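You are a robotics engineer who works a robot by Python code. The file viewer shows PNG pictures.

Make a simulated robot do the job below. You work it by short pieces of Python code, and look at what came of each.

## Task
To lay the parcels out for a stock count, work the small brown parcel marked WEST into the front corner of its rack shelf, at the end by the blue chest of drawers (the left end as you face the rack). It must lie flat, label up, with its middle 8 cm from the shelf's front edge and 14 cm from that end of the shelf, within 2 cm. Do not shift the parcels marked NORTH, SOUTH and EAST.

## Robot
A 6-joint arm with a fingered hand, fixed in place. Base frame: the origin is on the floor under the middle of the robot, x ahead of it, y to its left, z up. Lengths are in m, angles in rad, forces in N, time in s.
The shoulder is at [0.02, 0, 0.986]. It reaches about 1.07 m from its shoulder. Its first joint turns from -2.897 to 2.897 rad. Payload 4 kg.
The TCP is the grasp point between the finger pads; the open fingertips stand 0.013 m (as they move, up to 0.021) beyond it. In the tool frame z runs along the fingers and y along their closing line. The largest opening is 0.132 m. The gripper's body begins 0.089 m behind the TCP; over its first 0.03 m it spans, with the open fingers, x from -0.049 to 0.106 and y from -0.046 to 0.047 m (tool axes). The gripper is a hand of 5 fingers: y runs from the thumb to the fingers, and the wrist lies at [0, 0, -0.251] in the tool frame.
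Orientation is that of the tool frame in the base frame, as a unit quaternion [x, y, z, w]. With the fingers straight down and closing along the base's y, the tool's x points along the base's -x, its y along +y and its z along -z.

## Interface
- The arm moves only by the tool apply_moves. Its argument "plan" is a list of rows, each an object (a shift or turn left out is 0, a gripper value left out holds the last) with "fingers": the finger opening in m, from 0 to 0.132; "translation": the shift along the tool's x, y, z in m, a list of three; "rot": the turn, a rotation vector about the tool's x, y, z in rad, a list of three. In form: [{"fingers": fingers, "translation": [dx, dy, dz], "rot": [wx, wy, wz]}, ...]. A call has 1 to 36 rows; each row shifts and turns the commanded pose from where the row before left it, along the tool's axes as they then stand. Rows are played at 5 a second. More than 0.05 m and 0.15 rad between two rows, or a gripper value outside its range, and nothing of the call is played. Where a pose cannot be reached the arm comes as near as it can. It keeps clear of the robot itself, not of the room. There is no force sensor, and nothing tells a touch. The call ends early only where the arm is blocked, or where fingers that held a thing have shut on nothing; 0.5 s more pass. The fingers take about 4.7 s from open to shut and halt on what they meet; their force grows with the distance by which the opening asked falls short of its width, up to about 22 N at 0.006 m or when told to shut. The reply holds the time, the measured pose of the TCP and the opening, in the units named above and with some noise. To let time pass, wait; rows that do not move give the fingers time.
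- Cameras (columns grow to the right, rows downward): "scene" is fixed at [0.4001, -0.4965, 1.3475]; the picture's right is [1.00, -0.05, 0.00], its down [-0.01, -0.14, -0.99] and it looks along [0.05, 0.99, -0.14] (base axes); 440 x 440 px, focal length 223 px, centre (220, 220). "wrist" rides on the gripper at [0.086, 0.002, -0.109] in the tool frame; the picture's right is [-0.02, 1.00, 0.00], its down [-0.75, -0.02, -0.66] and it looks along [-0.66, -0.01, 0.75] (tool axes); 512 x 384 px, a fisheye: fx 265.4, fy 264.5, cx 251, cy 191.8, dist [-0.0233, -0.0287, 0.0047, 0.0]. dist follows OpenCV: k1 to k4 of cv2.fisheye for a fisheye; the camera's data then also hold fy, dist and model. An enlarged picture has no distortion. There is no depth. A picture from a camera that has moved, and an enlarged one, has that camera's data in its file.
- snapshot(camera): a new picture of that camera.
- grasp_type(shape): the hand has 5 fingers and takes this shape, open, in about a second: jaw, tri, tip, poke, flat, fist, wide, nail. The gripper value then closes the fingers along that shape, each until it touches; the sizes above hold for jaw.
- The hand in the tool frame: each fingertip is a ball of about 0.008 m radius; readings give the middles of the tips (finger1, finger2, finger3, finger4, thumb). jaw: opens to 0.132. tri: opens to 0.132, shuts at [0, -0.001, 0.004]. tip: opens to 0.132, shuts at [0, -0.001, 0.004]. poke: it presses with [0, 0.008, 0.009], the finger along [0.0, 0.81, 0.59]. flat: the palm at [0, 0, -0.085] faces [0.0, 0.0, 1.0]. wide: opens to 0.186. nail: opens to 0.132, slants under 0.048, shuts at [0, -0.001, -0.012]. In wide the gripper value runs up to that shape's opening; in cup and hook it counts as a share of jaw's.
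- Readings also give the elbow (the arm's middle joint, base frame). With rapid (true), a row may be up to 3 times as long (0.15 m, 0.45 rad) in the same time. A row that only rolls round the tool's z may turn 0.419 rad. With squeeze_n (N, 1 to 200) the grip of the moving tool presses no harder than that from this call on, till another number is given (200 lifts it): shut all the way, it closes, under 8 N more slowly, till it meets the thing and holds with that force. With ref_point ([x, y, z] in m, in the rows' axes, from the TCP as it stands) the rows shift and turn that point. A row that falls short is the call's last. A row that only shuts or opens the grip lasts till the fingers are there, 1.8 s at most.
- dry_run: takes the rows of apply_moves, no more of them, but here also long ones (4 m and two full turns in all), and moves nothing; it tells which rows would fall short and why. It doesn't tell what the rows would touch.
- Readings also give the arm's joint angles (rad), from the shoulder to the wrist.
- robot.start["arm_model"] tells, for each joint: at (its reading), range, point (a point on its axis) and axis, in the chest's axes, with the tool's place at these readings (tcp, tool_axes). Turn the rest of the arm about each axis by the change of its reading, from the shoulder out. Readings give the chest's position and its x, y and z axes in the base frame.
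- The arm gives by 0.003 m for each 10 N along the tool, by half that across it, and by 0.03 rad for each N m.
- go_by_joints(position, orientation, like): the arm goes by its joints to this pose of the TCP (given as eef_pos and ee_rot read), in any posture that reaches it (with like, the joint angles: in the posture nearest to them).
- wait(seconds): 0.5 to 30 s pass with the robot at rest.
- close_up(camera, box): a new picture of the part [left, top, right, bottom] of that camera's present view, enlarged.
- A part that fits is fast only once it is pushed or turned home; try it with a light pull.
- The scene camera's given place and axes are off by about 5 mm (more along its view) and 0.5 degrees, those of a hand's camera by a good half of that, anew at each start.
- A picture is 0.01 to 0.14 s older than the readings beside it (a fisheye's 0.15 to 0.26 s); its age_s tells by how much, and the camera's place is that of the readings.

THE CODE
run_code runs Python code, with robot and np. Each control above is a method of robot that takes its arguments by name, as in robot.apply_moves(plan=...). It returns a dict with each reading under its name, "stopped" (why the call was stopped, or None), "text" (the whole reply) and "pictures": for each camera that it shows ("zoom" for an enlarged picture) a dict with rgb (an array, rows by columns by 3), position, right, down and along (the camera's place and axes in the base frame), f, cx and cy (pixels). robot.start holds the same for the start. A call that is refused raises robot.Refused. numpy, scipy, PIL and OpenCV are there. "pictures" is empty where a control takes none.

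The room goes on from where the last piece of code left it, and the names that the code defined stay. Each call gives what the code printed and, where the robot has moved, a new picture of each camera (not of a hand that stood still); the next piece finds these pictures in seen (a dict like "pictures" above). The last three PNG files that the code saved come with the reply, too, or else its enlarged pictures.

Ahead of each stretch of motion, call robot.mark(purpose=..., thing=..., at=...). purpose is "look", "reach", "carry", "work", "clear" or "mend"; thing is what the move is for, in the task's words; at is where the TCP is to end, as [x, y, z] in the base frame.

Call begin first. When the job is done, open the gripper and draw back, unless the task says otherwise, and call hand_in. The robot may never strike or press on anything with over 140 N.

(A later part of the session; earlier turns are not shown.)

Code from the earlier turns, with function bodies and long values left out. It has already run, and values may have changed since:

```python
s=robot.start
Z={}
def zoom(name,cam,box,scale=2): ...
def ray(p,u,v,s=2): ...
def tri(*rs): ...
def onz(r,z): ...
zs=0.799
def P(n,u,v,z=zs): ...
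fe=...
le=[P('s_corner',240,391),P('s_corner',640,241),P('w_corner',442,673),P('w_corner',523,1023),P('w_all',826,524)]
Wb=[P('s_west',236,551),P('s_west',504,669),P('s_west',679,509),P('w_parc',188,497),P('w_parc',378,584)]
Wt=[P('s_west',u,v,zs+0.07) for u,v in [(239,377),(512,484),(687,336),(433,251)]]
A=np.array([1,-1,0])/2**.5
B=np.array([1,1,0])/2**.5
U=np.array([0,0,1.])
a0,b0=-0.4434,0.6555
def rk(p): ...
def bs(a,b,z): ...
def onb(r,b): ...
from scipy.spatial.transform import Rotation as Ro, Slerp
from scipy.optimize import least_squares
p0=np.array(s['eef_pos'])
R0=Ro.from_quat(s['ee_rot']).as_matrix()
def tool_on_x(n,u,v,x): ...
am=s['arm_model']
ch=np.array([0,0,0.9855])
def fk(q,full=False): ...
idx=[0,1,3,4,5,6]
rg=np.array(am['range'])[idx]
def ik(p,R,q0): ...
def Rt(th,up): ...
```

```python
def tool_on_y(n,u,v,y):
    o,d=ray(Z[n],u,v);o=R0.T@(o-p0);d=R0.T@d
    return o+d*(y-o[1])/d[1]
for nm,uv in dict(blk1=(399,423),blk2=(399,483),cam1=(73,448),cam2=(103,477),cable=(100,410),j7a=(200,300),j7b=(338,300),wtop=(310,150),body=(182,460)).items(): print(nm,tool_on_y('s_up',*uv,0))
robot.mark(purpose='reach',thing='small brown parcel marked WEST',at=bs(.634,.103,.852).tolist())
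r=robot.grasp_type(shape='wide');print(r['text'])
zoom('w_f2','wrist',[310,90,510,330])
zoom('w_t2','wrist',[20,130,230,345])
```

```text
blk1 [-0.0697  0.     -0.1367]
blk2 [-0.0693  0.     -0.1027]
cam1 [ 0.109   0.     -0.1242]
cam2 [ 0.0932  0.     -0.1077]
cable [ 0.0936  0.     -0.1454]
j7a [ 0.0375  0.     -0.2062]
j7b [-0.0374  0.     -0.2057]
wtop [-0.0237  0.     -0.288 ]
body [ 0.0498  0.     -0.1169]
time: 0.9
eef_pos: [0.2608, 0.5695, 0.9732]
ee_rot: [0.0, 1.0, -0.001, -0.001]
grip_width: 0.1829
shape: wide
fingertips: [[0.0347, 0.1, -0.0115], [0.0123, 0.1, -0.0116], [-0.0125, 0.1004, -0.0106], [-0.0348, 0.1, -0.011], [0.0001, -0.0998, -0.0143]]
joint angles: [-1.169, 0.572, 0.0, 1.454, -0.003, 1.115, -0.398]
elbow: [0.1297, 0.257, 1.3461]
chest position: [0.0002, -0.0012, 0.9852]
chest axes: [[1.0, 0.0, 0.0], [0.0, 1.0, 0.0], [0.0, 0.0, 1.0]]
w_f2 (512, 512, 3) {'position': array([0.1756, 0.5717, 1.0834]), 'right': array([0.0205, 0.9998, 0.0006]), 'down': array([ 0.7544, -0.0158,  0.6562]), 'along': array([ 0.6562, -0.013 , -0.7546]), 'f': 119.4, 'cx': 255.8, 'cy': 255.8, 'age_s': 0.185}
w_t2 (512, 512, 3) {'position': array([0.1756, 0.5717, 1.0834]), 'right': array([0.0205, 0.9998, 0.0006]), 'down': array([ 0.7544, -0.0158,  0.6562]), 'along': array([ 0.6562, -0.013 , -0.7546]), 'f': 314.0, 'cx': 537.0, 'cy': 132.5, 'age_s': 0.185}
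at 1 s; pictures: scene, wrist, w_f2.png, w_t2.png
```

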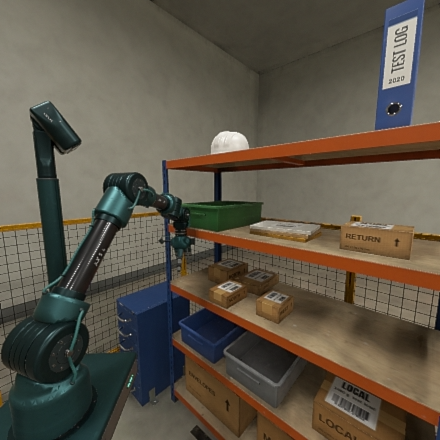

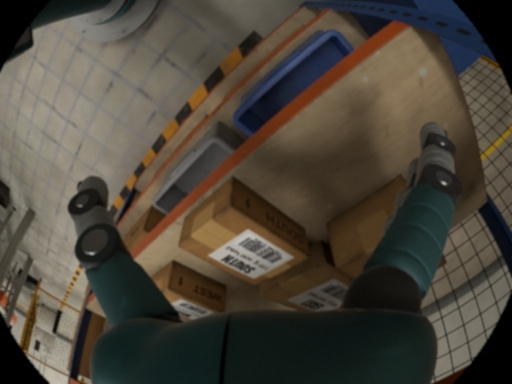

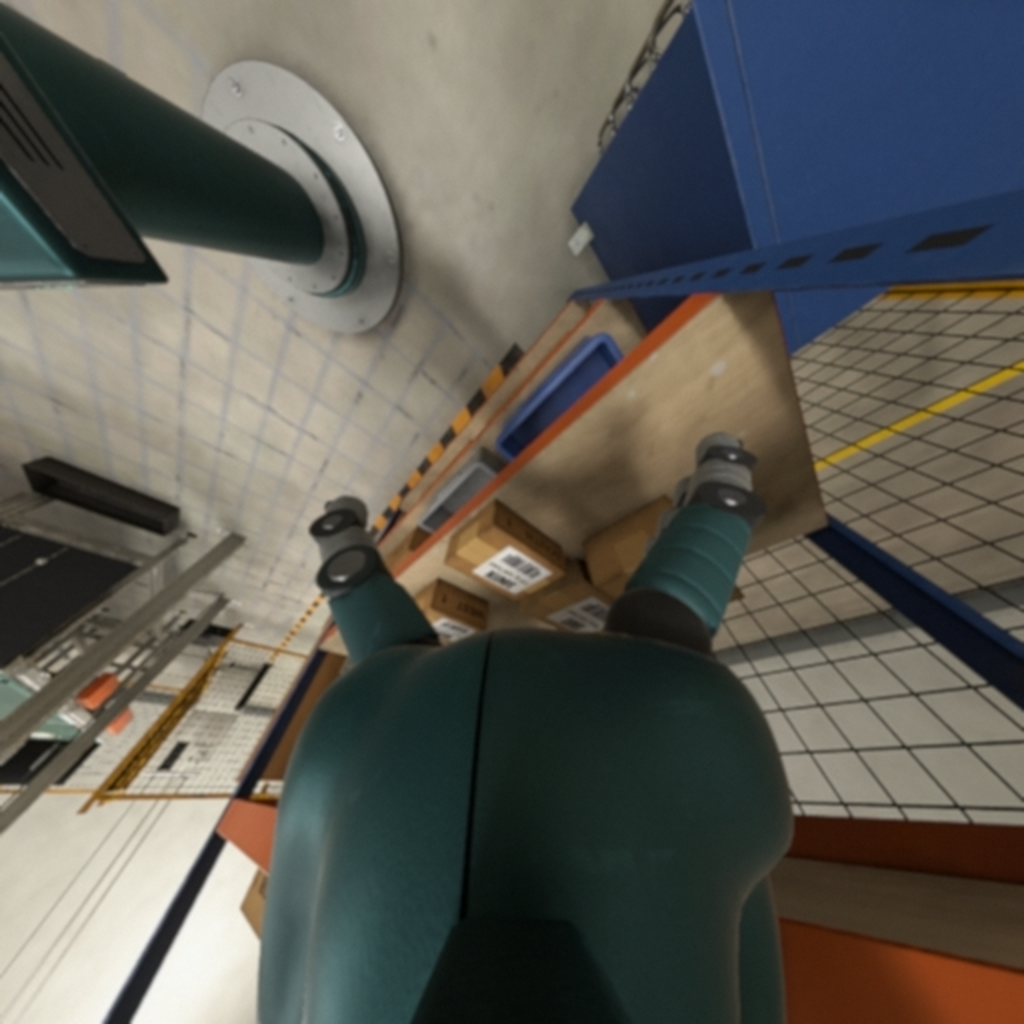

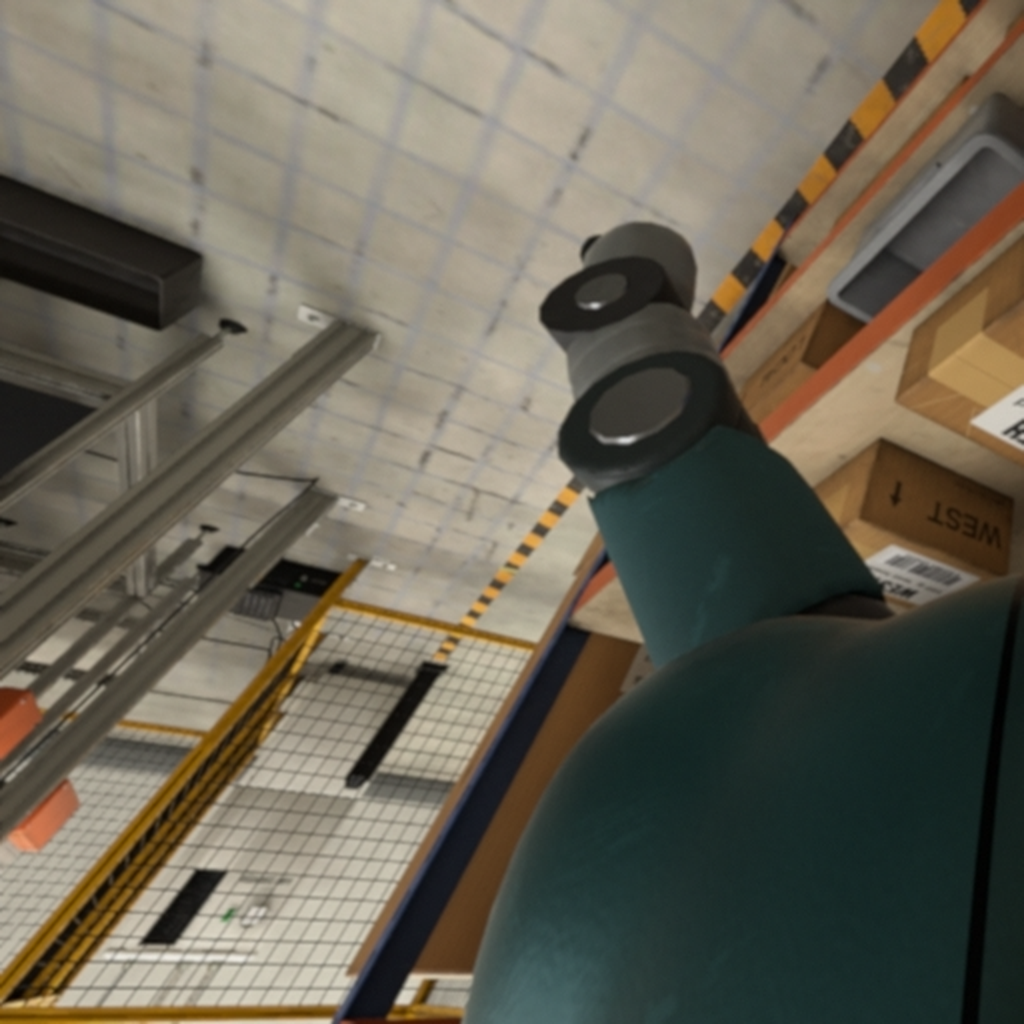

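```python
for nm,a in dict(dip=('w_f2',731,454,.044),pip=('w_f2',731,497,.045),tip=('w_t2',602,290,.011),tmp=('w_t2',640,403,.013)).items(): print(nm,tool_on_x(*a))
OB={'beam':([0,0,1.105],[1.2,.44,1.146]),'shelf':([0,0,.759],[1.2,.44,.799]),'post':([-.01,-.008,0],[.032,.032,1.5]),
'bin':([.03,.0,1.146],[.40,.44,1.28]),'SOUTH':([.338,.005,.799],[.459,.166,.859]),'EAST':([.335,.212,.799],[.496,.435,.849]),'NORTH':([.157,.183,.799],[.307,.385,.889]),'top':([0,0,1.45],[1.2,.44,1.5]),
'chest':([-.55,-.25,0],[-.03,.4,.75])}
WEST=([.58,.057,.799],[.689,.198,.869])
def hand_sph(g):
    y=g/2+.008;S=[]
    for x in(-.035,0,.035):
        S+=[(x,y,.003,.01),(x,y-.002,-.028,.011),(x,.062,-.06,.013)]
    S+=[(0,-y,.002,.012),(0,-y+.002,-.025,.013),(0,-.06,-.055,.016)]
    for x in(-.025,.025):
        for yy in(-.02,.02): S+=[(x,yy,-.112,.03)]
    S+=[(-.064,0,-.131,.01),(-.064,0,-.108,.01),(.094,0,-.124,.022),(0,0,-.16,.036),(0,0,-.185,.038),(0,0,-.21,.04),(0,0,-.251,.044)]
    return np.array(S)
def clear(p,R,q,g,extra={}):
    S=hand_sph(g);C=[(rk(p+R@a[:3]),a[3]) for a in S]
    _,_,pts,_=fk(q,True);C+=[(rk(pts[4]),.065),(rk(pts[3]),.08),(rk((pts[3]+pts[4])/2),.06)]
    out={}
    for k,(lo,hi) in {**OB,**extra}.items():
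        out[k]=min(np.linalg.norm(c-np.clip(c,lo,hi))-r for c,r in C)
    return out
def rows_from(p,R,poses):
    rows=[]
    for pp,RR,g in poses:
        d={'translation':(R.T@(pp-p)).tolist(),'rot':Ro.from_matrix(R.T@RR).as_rotvec().tolist()}
        if g is not None:d['fingers']=float(g)
        rows.append(d);p,R=pp,RR
    return rows
def bez(c,t):
    c=[np.array(a,float) for a in c]
    while len(c)>1:c=[(1-t)*c[i]+t*c[i+1] for i in range(len(c)-1)]
    return c[0]
def sm(t): t=np.clip(t,0,1);return t*t*(3-2*t)
def check(poses,q,g0,extra={}):
    for pp,RR,g in poses:
        g0=g if g else g0
        q,e=ik(pp,RR,q);c=clear(pp,RR,q,g0,extra)
        print(rk(pp),q,round(e,4),[(k,round(float(v),3)) for k,v in sorted(c.items(),key=lambda a:a[1])[:2]])
TH=45;Rg=Rt(TH,-1)
pre=np.array([.634,.035,.922])
N=20;sl=Slerp([0,1],Ro.from_matrix([R0,Rg]))
ctrl=[rk(p0),[.26,-.16,.96],[.62,-.10,.975],pre]
poses=[]
for i in range(1,N+1):
    t=i/N;poses.append((bs(*bez(ctrl,sm(t))),sl(sm((t-.1)/.85)).as_matrix(),.183+(.145-.183)*sm(t*1.3)))
print(clear(p0,R0,s['joint angles'],.183))
check(poses,s['joint angles'],.183,{'WEST':WEST})
rows=rows_from(p0,R0,poses)
print(max(np.linalg.norm(a['translation']) for a in rows),max(np.linalg.norm(a['rot']) for a in rows))
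print(robot.dry_run(plan=rows)['text'])
```

```text
dip [ 0.044   0.0782 -0.0339]
pip [ 0.045   0.0602 -0.0593]
tip [ 0.011  -0.0826 -0.0293]
tmp [ 0.013  -0.0612 -0.0554]
{'beam': np.float64(0.011350862911889005), 'shelf': np.float64(0.16093101253797482), 'post': np.float64(0.08911984575003527), 'bin': np.float64(0.02367930579236592), 'SOUTH': np.float64(0.17536761481527097), 'EAST': np.float64(0.26043551028432904), 'NORTH': np.float64(0.166003108138412), 'top': np.float64(0.16784919307497534), 'chest': np.float64(0.2620928856233033)}
[ 0.2259 -0.0704  0.9729] [-1.17    0.5687  0.      1.4626 -0.0023  1.1129 -0.3987] 0.0 [('beam', 0.013), ('bin', 0.026)]
[ 0.2288 -0.0757  0.9722] [-1.169   0.5563  0.      1.4875 -0.0022  1.1005 -0.3998] 0.0 [('beam', 0.018), ('bin', 0.031)]
[ 0.2349 -0.0834  0.9711] [-1.1683  0.5342  0.      1.5306  0.0097  1.0737 -0.4184] 0.0 [('beam', 0.026), ('bin', 0.041)]
[ 0.2458 -0.0921  0.9699] [-1.1677  0.5018  0.      1.5925  0.0392  1.0273 -0.4654] 0.0 [('beam', 0.037), ('bin', 0.055)]
[ 0.2627 -0.1005  0.9687] [-1.1615  0.4619  0.      1.6675  0.0769  0.9641 -0.5348] 0.0 [('beam', 0.049), ('bin', 0.064)]
[ 0.2865 -0.1073  0.9676] [-1.1446  0.4179  0.      1.7501  0.1137  0.8864 -0.6217] 0.0 [('beam', 0.06), ('bin', 0.073)]
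[ 0.317  -0.1114  0.9666] [-1.112   0.3735  0.      1.8346  0.1426  0.7958 -0.7231] 0.0 [('beam', 0.07), ('bin', 0.08)]
[ 0.3535 -0.1121  0.9655] [-1.0603  0.3329  0.      1.9148  0.1578  0.6945 -0.8372] 0.0 [('beam', 0.076), ('bin', 0.086)]
[ 0.3944 -0.1089  0.9643] [-0.9881  0.3011  0.      1.9844  0.1551  0.5852 -0.9625] 0.0 [('beam', 0.078), ('bin', 0.091)]
[ 0.4374 -0.1017  0.9625] [-0.8978  0.2829  0.      2.0377  0.1319  0.4723 -1.0967] 0.0 [('beam', 0.077), ('bin', 0.102)]
[ 0.48   -0.0906  0.9601] [-0.796   0.2818  0.      2.0709  0.0889  0.3615 -1.2355] 0.0 [('beam', 0.074), ('SOUTH', 0.113)]
[ 0.5199 -0.0763  0.9569] [-0.6932  0.2983  0.      2.083   0.0306  0.2588 -1.3726] 0.0 [('beam', 0.068), ('SOUTH', 0.106)]
[ 0.5548 -0.0595  0.9528] [-0.5998  0.3299  0.      2.0764 -0.0356  0.1689 -1.5009] 0.0 [('beam', 0.06), ('SOUTH', 0.097)]
[ 0.5833 -0.0412  0.9478] [-0.5235  0.3716  0.      2.0556 -0.1018  0.0941 -1.6142] 0.0 [('beam', 0.052), ('SOUTH', 0.09)]
[ 0.6047 -0.0225  0.9422] [-0.4674  0.4177  0.      2.0262 -0.1612  0.0342 -1.7081] 0.0 [('beam', 0.046), ('SOUTH', 0.088)]
[ 0.6192 -0.0046  0.9364] [-0.4306  0.4625  0.      1.9935 -0.2092 -0.0119 -1.7808] 0.0 [('beam', 0.042), ('WEST', 0.08)]
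[0.6278 0.0112 0.9309] [-0.4101  0.5017  0.      1.962  -0.2436 -0.0447 -1.8315] 0.0 [('beam', 0.037), ('WEST', 0.066)]
[0.632  0.0238 0.9263] [-0.4018  0.532   0.      1.935  -0.2634 -0.0641 -1.8604] 0.0 [('beam', 0.036), ('WEST', 0.057)]
[0.6336 0.0321 0.9231] [-0.4017  0.5507  0.      1.9144 -0.2686 -0.0686 -1.8677] 0.0 [('beam', 0.037), ('WEST', 0.051)]
[0.634 0.035 0.922] [-0.4033  0.5569  0.      1.9058 -0.2674 -0.0667 -1.8659] 0.0 [('beam', 0.037), ('WEST', 0.048)]
0.04411822362871879 0.09676866476250776
every row is in reach
fingertips at the last pose, as now bent (base frame): [[0.529, 0.402, 0.905], [0.541, 0.413, 0.921], [0.553, 0.425, 0.938], [0.564, 0.436, 0.955], [0.687, 0.276, 0.932]]
at 1 s; pictures: scene, wrist
```

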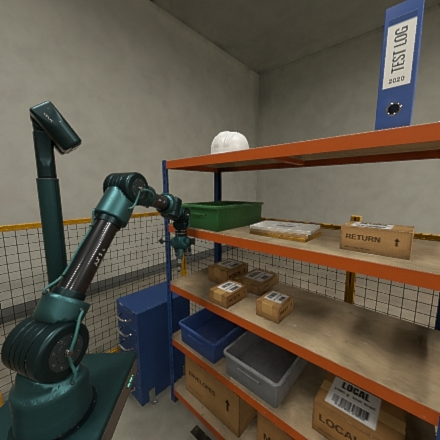

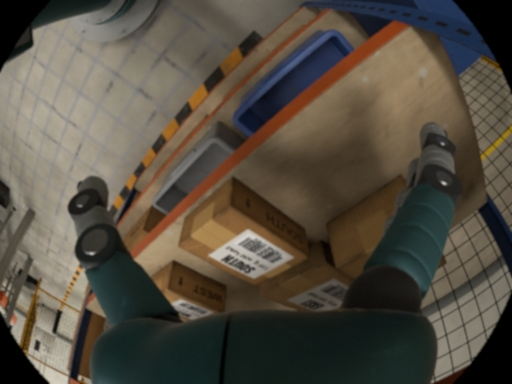

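```python
robot.mark(purpose='reach',thing='small brown parcel marked WEST',at=bs(*pre).tolist())
r=robot.apply_moves(plan=rows);print(r['text'])
pc,Rc=poses[-1][0],poses[-1][1]
def st(r):
    p=np.array(r['eef_pos']);R=Ro.from_quat(r['ee_rot']).as_matrix()
    print('rack',rk(p),'rot err',Ro.from_matrix(Rc.T@R).as_rotvec(),'stopped',r['stopped']);return p,R
p0,R0=st(r)
zoom('w1','wrist',[90,60,430,330])
zoom('s1','scene',[190,200,330,340])
```

```text
time: 5.3
eef_pos: [0.6221, 0.3531, 0.9209]
ee_rot: [-0.354, 0.853, 0.148, 0.354]
grip_width: 0.1449
shape: wide
fingertips: [[0.035, 0.0812, 0.0014], [0.0114, 0.0809, 0.0012], [-0.012, 0.0811, 0.0007], [-0.0353, 0.0804, 0.0013], [0.0007, -0.0823, -0.0012]]
joint angles: [-0.401, 0.559, 0.0, 1.906, -0.271, -0.07, -1.869]
elbow: [0.2716, 0.1081, 1.3528]
joints allow a turn about the tool's z of: [4.887, -1.047]
chest position: [0.0002, -0.0012, 0.9852]
chest axes: [[1.0, 0.0, 0.0], [0.0, 1.0, 0.0], [0.0, 0.0, 1.0]]
rack [0.6336 0.0341 0.9209] rot err [-0.0028 -0.0021 -0.0002] stopped None
w1 (512, 512, 3) {'position': array([0.5265, 0.2574, 0.9365]), 'right': array([-0.6977,  0.7163,  0.0157]), 'down': array([0.0562, 0.0329, 0.9979]), 'along': array([ 0.7143,  0.6971, -0.0632]), 'f': 287.8, 'cx': 235.1, 'cy': 249.2, 'age_s': 0.173}
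s1 (440, 440, 3) {'position': array([ 0.4001, -0.4965,  1.3475]), 'right': array([ 0.9989, -0.0477,  0.    ]), 'down': array([-0.0066, -0.1387, -0.9903]), 'along': array([ 0.0472,  0.9892, -0.1389]), 'f': 700.1, 'cx': 94.3, 'cy': 62.9, 'age_s': 0.121}
at 5 s; pictures: scene, wrist, w1.png, s1.png
```

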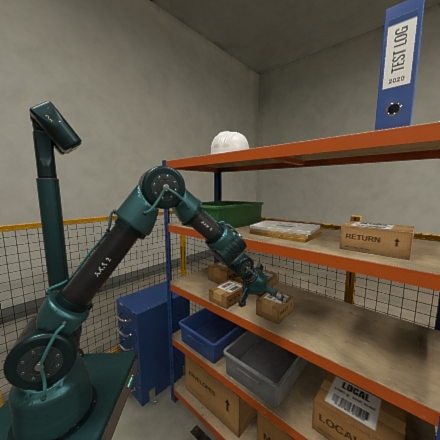

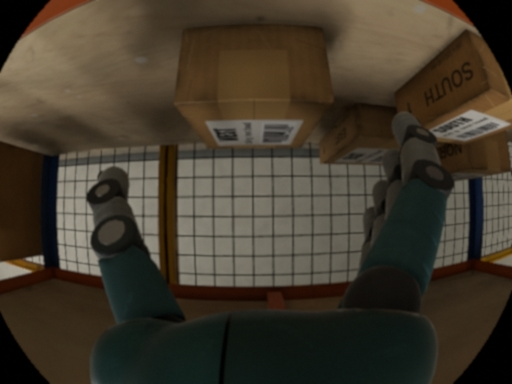

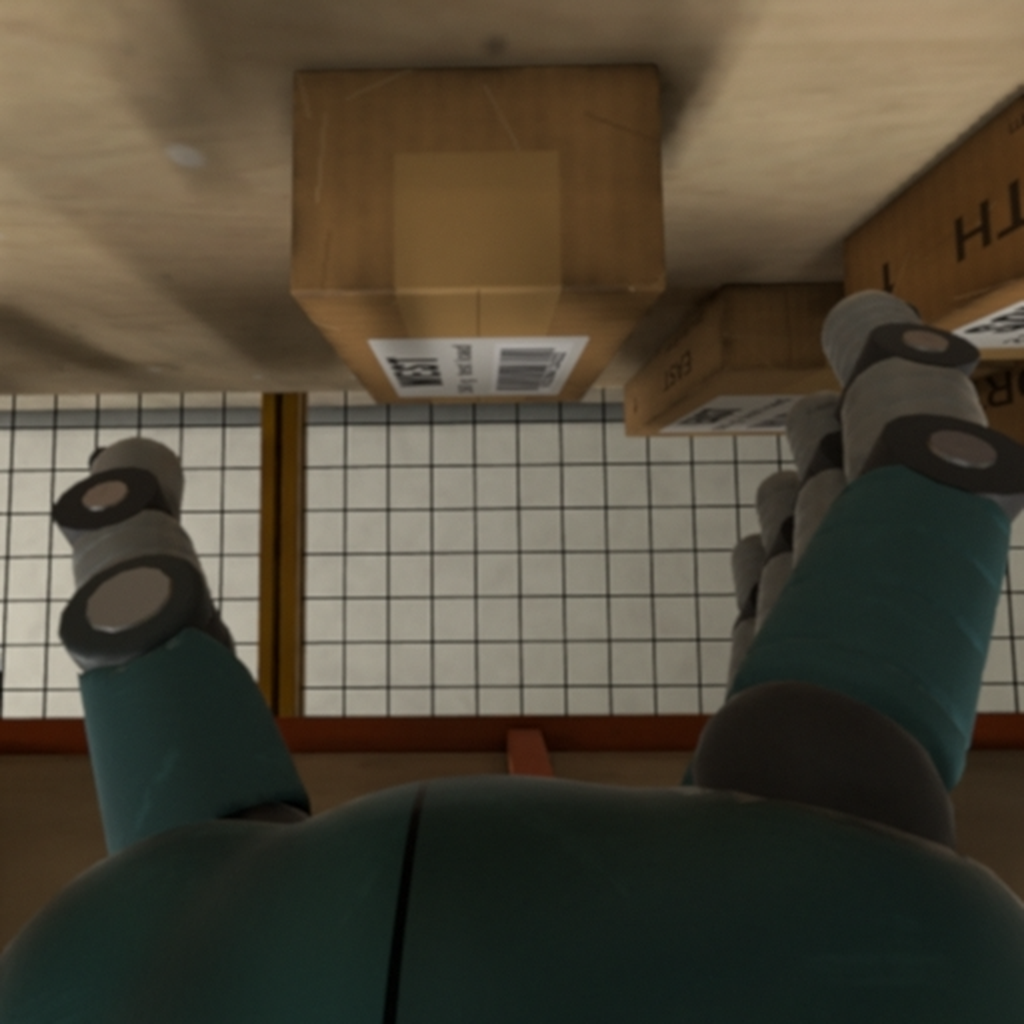

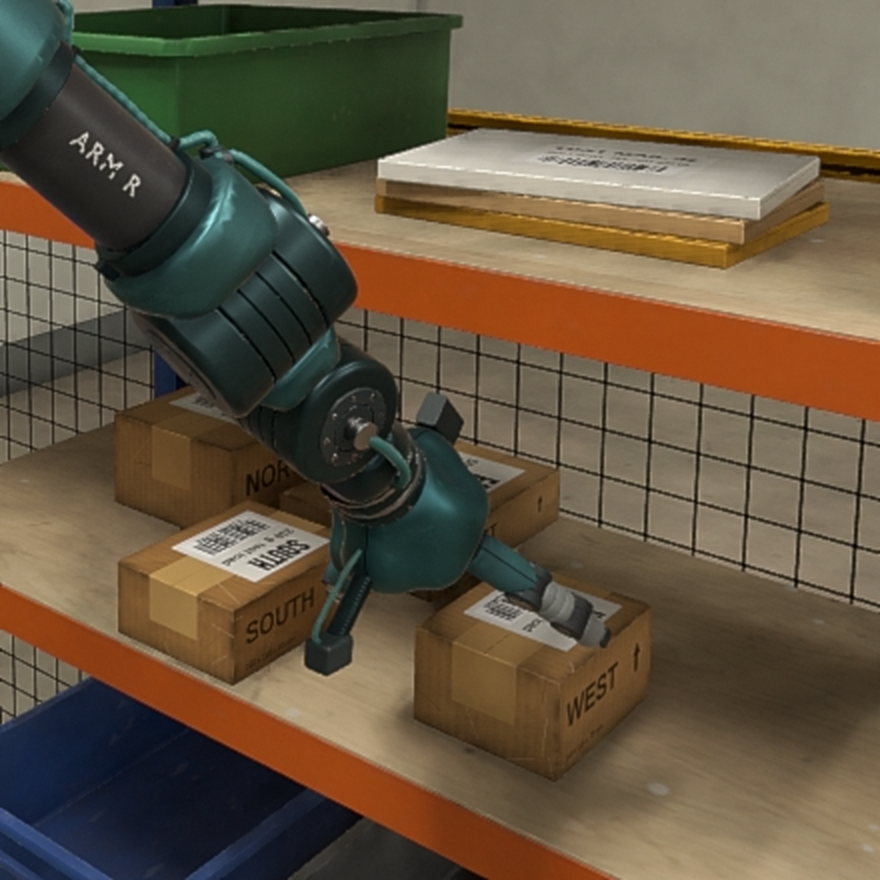

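```python
print([rk(P('w1',u,v)) for u,v in[(295,71),(657,63)]])
print([rk(P('w1',u,v,zs+.07)) for u,v in[(290,291),(665,288),(578,402),(378,403)]])
for nm,rs in dict(flb=[('w1',657,63),('s_west',236,551),('w_parc',188,497)],frb=[('w1',295,71),('s_west',504,669)],frt=[('w1',290,291),('s_west',512,484)],flt=[('w1',665,288),('s_west',239,377)],spot=[('w1',186,156),('s_west',698,684)]).items():
    x,e=tri(*[ray(Z[n],u,v) for n,u,v in rs]);print(nm,rk(x),e)
for nm,a in dict(dip=('w1',925,340,.044),pip=('w1',962,448,.045),tip=('w1',105,495,.011),tmp=('w1',128,598,.013),t_in=('w1',183,480,0),t_in2=('w1',195,550,0),f_in=('w1',823,335,.035),f_in2=('w1',841,410,.035)).items(): print(nm,tool_on_x(*a))
```

```text
[array([0.6854, 0.0598, 0.799 ]), array([0.5787, 0.0603, 0.799 ])]
[array([0.6841, 0.0521, 0.869 ]), array([0.5806, 0.0552, 0.869 ]), array([0.5809, 0.1927, 0.869 ]), array([0.6832, 0.1866, 0.869 ])]
flb [0.5786 0.0603 0.7987] [0.0003, 0.0001, 0.0003]
frb [0.6862 0.0623 0.7973] [0.0003, 0.0003]
frt [0.6869 0.0615 0.8656] [0.0007, 0.0007]
flt [0.5793 0.0585 0.8679] [0.0004, 0.0004]
spot [0.7386 0.1008 0.7961] [0.0003, 0.0003]
dip [ 0.044   0.0674 -0.0264]
pip [ 0.045   0.0545 -0.0546]
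tip [ 0.011  -0.0739 -0.0205]
tmp [ 0.013  -0.0559 -0.0483]
t_in [ 0.     -0.069  -0.0026]
t_in2 [ 0.     -0.0579 -0.0254]
f_in [ 0.035   0.0651 -0.0057]
f_in2 [ 0.035   0.0563 -0.0312]
at 5 s; pictures: none, as the robot has not moved
```

```python
def go(poses):
    global pc,Rc,p0,R0,r
    rows=rows_from(pc,Rc,poses)
    r=robot.apply_moves(plan=rows);print(r['text'])
    pc,Rc=poses[-1][0],poses[-1][1]
    p0,R0=st(r);return r
gr=np.array([.6322,.0995,.855])
poses=[(bs(*(pre+(gr-pre)*sm(i/7))),Rg,None) for i in range(1,8)]+[(bs(*gr),Rg,.102)]
robot.mark(purpose='reach',thing='small brown parcel marked WEST',at=bs(*gr).tolist())
go(poses)
zoom('w2','wrist',[80,30,440,330])
zoom('s2','scene',[226,250,316,340])
```

```text
time: 8.9
eef_pos: [0.6676, 0.4014, 0.8548]
ee_rot: [-0.354, 0.853, 0.149, 0.354]
grip_width: 0.1041
shape: wide
fingertips: [[0.0347, 0.06, 0.005], [0.0126, 0.0592, 0.0052], [-0.0117, 0.0596, 0.0051], [-0.0354, 0.0517, 0.0054], [0.0005, -0.0633, 0.0031]]
joint angles: [-0.45, 0.756, 0.0, 1.73, -0.239, -0.099, -1.834]
elbow: [0.3277, 0.1496, 1.2904]
joints allow a turn about the tool's z of: [4.712, -1.047]
chest position: [0.0002, -0.0012, 0.9852]
chest axes: [[1.0, 0.0, 0.0], [0.0, 1.0, 0.0], [0.0, 0.0, 1.0]]
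rack [0.6316 0.1004 0.8548] rot err [-0.0045 -0.0028  0.0005] stopped None
w2 (512, 512, 3) {'position': array([0.5692, 0.3061, 0.871 ]), 'right': array([-0.698 ,  0.7159,  0.0193]), 'down': array([0.0595, 0.0311, 0.9978]), 'along': array([ 0.7136,  0.6976, -0.0643]), 'f': 244.0, 'cx': 233.9, 'cy': 280.9, 'age_s': 0.168}
s2 (440, 440, 3) {'position': array([ 0.4001, -0.4965,  1.3475]), 'right': array([ 0.9989, -0.0477,  0.    ]), 'down': array([-0.0066, -0.1387, -0.9903]), 'along': array([ 0.0472,  0.9892, -0.1389]), 'f': 1089.0, 'cx': -29.3, 'cy': -146.7, 'age_s': 0.116}
at 9 s; pictures: scene, wrist, w2.png, s2.png
```

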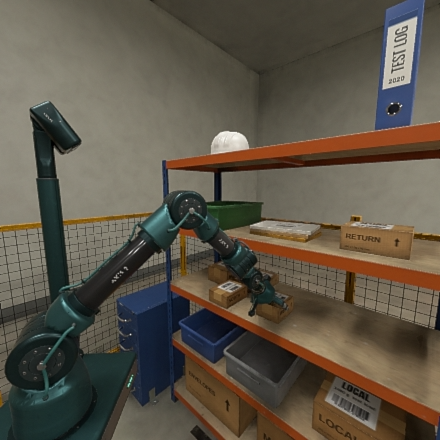

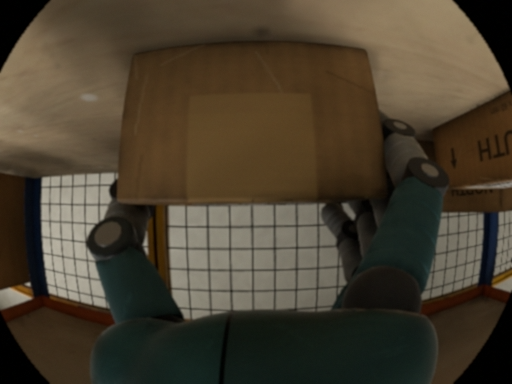

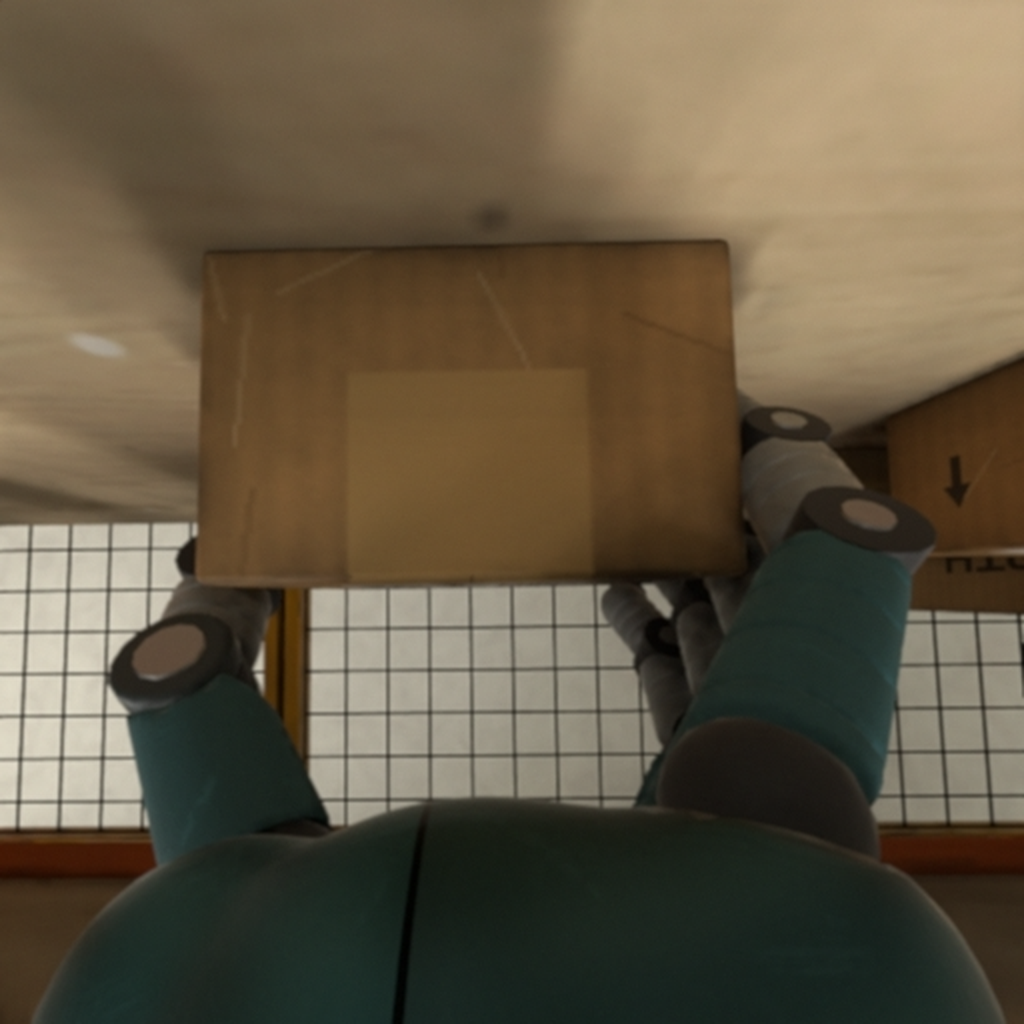

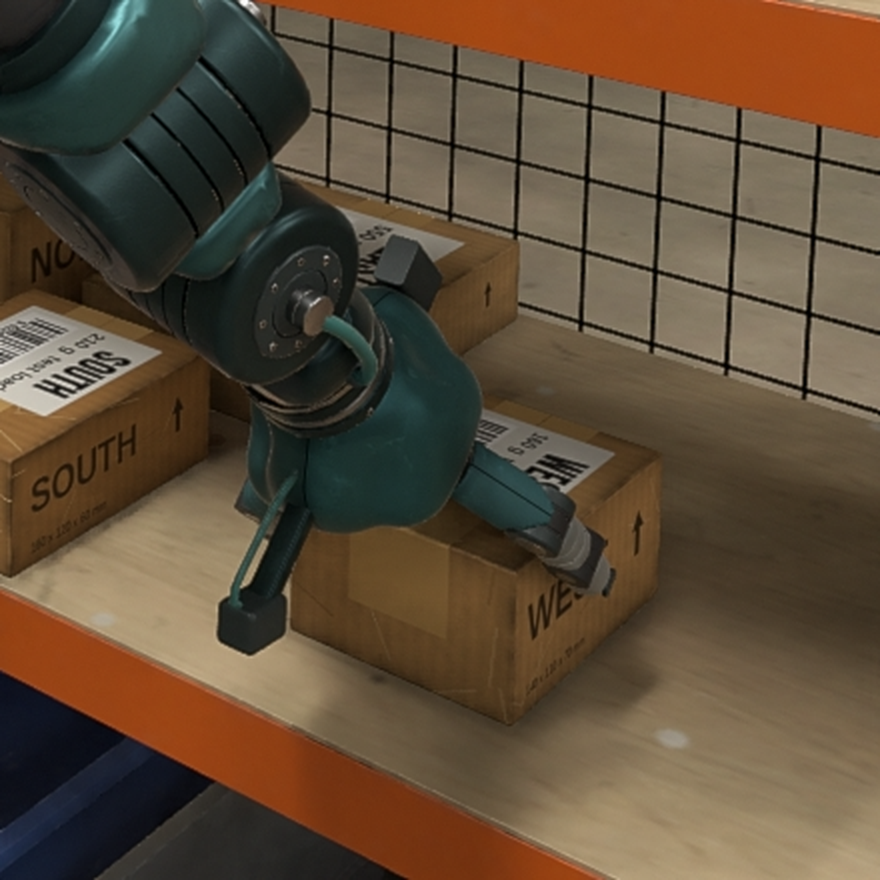

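```python
up=np.array([.612,.025,.94])
ctrl=[gr,[.6322,.095,.895],[.632,.04,.93],up]
poses=[(bs(*bez(ctrl,sm(i/8))),Rg,None) for i in range(1,9)]
check(poses,r['joint angles'],.11)
robot.mark(purpose='carry',thing='small brown parcel marked WEST',at=bs(*up).tolist())
go(poses)
zoom('w3','wrist',[80,30,440,330])
zoom('s3','scene',[200,240,300,340])
```

```text
[0.6322 0.0986 0.8601] [-0.451   0.7447  0.      1.7327 -0.2352 -0.0901 -1.8333] 0.0 [('shelf', 0.024), ('beam', 0.06)]
[0.6321 0.094  0.8733] [-0.4483  0.7175  0.      1.7438 -0.2367 -0.0739 -1.8315] 0.0 [('shelf', 0.037), ('beam', 0.056)]
[0.6315 0.0829 0.8908] [-0.4423  0.6739  0.      1.7739 -0.2406 -0.0598 -1.8328] 0.0 [('beam', 0.053), ('shelf', 0.055)]
[0.6296 0.0662 0.9088] [-0.4347  0.6208  0.      1.821  -0.2457 -0.0525 -1.8371] 0.0 [('beam', 0.048), ('shelf', 0.073)]
[0.6257 0.0484 0.9236] [-0.4297  0.5695  0.      1.8722 -0.2491 -0.0515 -1.8408] 0.0 [('beam', 0.033), ('shelf', 0.088)]
[0.62   0.0346 0.9336] [-0.4308  0.5306  0.      1.9135 -0.2484 -0.0541 -1.8406] 0.0 [('beam', 0.026), ('shelf', 0.098)]
[0.6145 0.0271 0.9386] [-0.4364  0.5087  0.      1.938  -0.2446 -0.0576 -1.837 ] 0.0 [('beam', 0.025), ('SOUTH', 0.096)]
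[0.612 0.025 0.94 ] [-0.4399  0.5019  0.      1.9458 -0.2423 -0.0592 -1.8346] 0.0 [('beam', 0.025), ('SOUTH', 0.095)]
time: 10.6
eef_pos: [0.6056, 0.3639, 0.9374]
ee_rot: [-0.354, 0.853, 0.147, 0.355]
grip_width: 0.0998
shape: wide
fingertips: [[0.0348, 0.0592, 0.0047], [0.0122, 0.0587, 0.0049], [-0.0115, 0.0579, 0.0051], [-0.0351, 0.0587, 0.0044], [-0.0005, -0.0616, 0.0028]]
joint angles: [-0.436, 0.517, 0.0, 1.932, -0.246, -0.061, -1.84]
elbow: [0.2571, 0.1118, 1.3609]
joints allow a turn about the tool's z of: [4.712, -1.047]
chest position: [0.0002, -0.0012, 0.9852]
chest axes: [[1.0, 0.0, 0.0], [0.0, 1.0, 0.0], [0.0, 0.0, 1.0]]
stopped in row 7: the held thing left the tool; the commanded pose is now the measured one
rack [0.6143 0.03   0.9374] rot err [-0.0004 -0.0031 -0.0012] stopped stopped in row 7: the held thing left the tool; the commanded pose is now the measured one
w3 (512, 512, 3) {'position': array([0.5089, 0.2674, 0.9523]), 'right': array([-0.6987,  0.7152,  0.0149]), 'down': array([0.0562, 0.0341, 0.9978]), 'along': array([ 0.7132,  0.698 , -0.064 ]), 'f': 244.0, 'cx': 233.9, 'cy': 280.9, 'age_s': 0.159}
s3 (440, 440, 3) {'position': array([ 0.4001, -0.4965,  1.3475]), 'right': array([ 0.9989, -0.0477,  0.    ]), 'down': array([-0.0066, -0.1387, -0.9903]), 'along': array([ 0.0472,  0.9892, -0.1389]), 'f': 980.1, 'cx': 88.0, 'cy': -88.0, 'age_s': 0.14}
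at 11 s; pictures: scene, wrist, w3.png, s3.png
```

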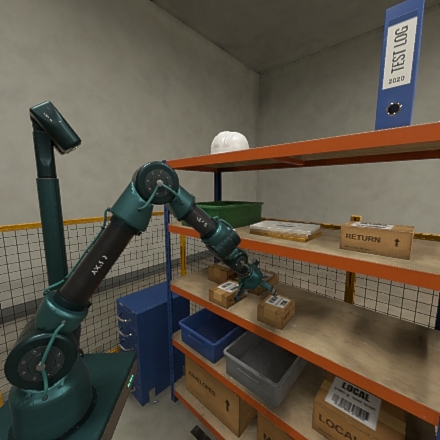

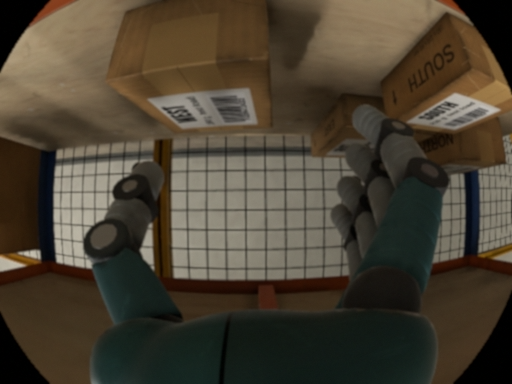

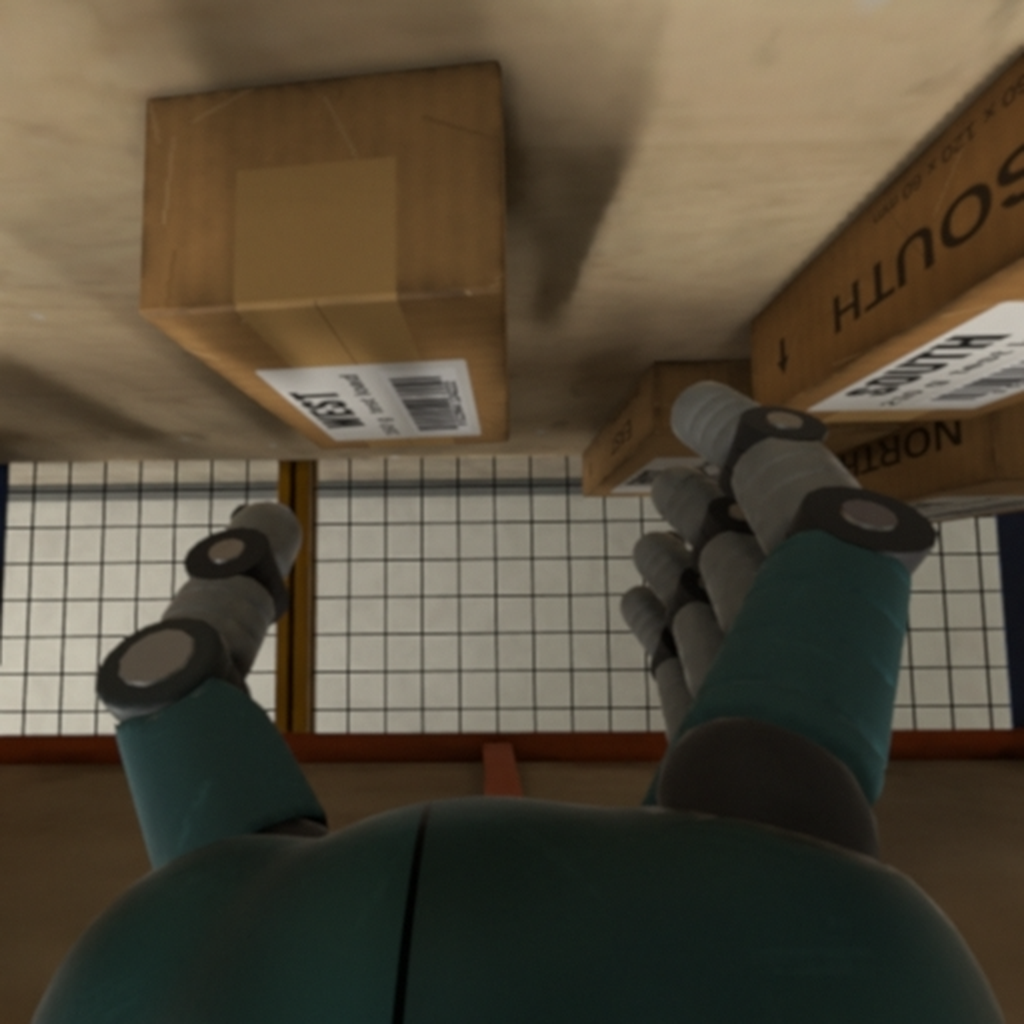

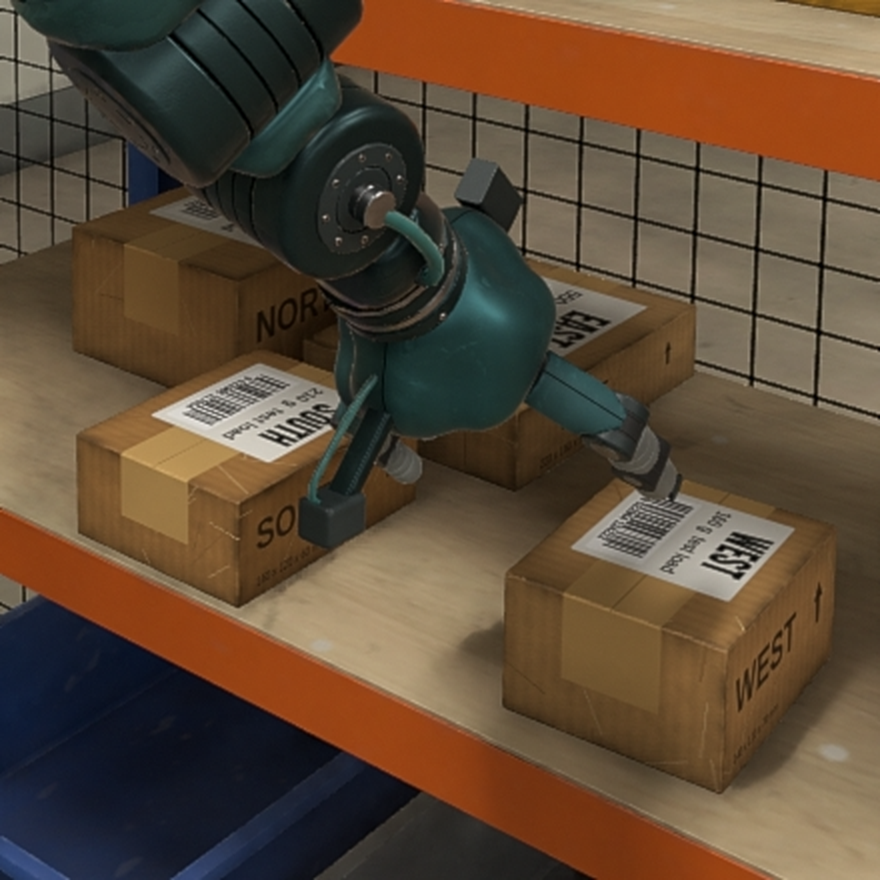

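```python
pc,Rc=p0.copy(),R0.copy()
for nm,a in dict(dip=('w3',786,419,.044),pip=('w3',869,514,.045),tip=('w3',226,551,.011),tmp=('w3',156,658,.013),t_in=('w3',302,540,0),t_in2=('w3',283,590,0),t_in3=('w3',250,665,0),f_in=('w3',672,425,.035),f_in2=('w3',730,485,.035),f_in3=('w3',765,553,.035)).items(): print(nm,tool_on_x(*a))
C={}
for nm,rs in dict(flb=[('w3',499,61),('s3',503,707)],frb=[('w3',148,99),('s3',719,794)],frt=[('w3',141,312),('s3',727,648)],flt=[('w3',505,291),('s3',505,573)],brt=[('w3',320,447),('s3',837,524)]).items():
    x,e=tri(*[ray(Z[n],u,v) for n,u,v in rs]);C[nm]=rk(x);print(nm,rk(x),e)
print('blt',rk(P('w3',509,440,.867)))
print('yaw',[np.degrees(np.arctan2(*(C[b]-C[a])[[1,0]])) for a,b in(('flb','frb'),('flt','frt'),('frt','brt'))],[np.linalg.norm(C[b]-C[a]) for a,b in(('flb','frb'),('flt','frt'),('frt','brt'),('frt','frb'))])
print('SOUTH',[rk(P('s3',u,v,zs+.06)) for u,v in [(77,434),(239,502)]])
zoom('s3b','scene',[240,272,314,346])
zoom('w3b','wrist',[90,0,290,150])
```

```text
dip [ 0.044  0.06  -0.02 ]
pip [ 0.045   0.0553 -0.0521]
tip [ 0.011  -0.0597 -0.0165]
tmp [ 0.013  -0.0596 -0.0502]
t_in [ 0.     -0.0484  0.0013]
t_in2 [ 0.     -0.0481 -0.019 ]
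t_in3 [ 0.     -0.0487 -0.0422]
f_in [ 0.035   0.0461 -0.0031]
f_in2 [ 0.035   0.049  -0.0285]
f_in3 [ 0.035   0.0464 -0.0484]
flb [0.6045 0.0297 0.7948] [0.0009, 0.0009]
frb [0.714  0.0362 0.7964] [0.0006, 0.0006]
frt [0.7146 0.037  0.8657] [0.001, 0.001]
flt [0.6035 0.0315 0.8635] [0.0003, 0.0003]
brt [0.7035 0.1772 0.8655] [0.0011, 0.0011]
blt [0.5929 0.1623 0.867 ]
yaw [np.float64(3.408735912527742), np.float64(2.8462157989443027), np.float64(94.52496327279212)] [np.float64(0.10974375841393318), np.float64(0.11124901297425005), np.float64(0.1406162144503329), np.float64(0.0693069571514177)]
SOUTH [array([0.3405, 0.005 , 0.859 ]), array([0.4584, 0.0058, 0.859 ])]
s3b (440, 440, 3) {'position': array([ 0.4001, -0.4965,  1.3475]), 'right': array([ 0.9989, -0.0477,  0.    ]), 'down': array([-0.0066, -0.1387, -0.9903]), 'along': array([ 0.0472,  0.9892, -0.1389]), 'f': 1324.5, 'cx': -118.9, 'cy': -309.2, 'age_s': 0.14}
w3b (512, 512, 3) {'position': array([0.5089, 0.2674, 0.9523]), 'right': array([-0.6987,  0.7152,  0.0149]), 'down': array([0.0562, 0.0341, 0.9978]), 'along': array([ 0.7132,  0.698 , -0.064 ]), 'f': 438.5, 'cx': 429.5, 'cy': 548.0, 'age_s': 0.159}
at 11 s; pictures: s3b.png, w3b.png
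```

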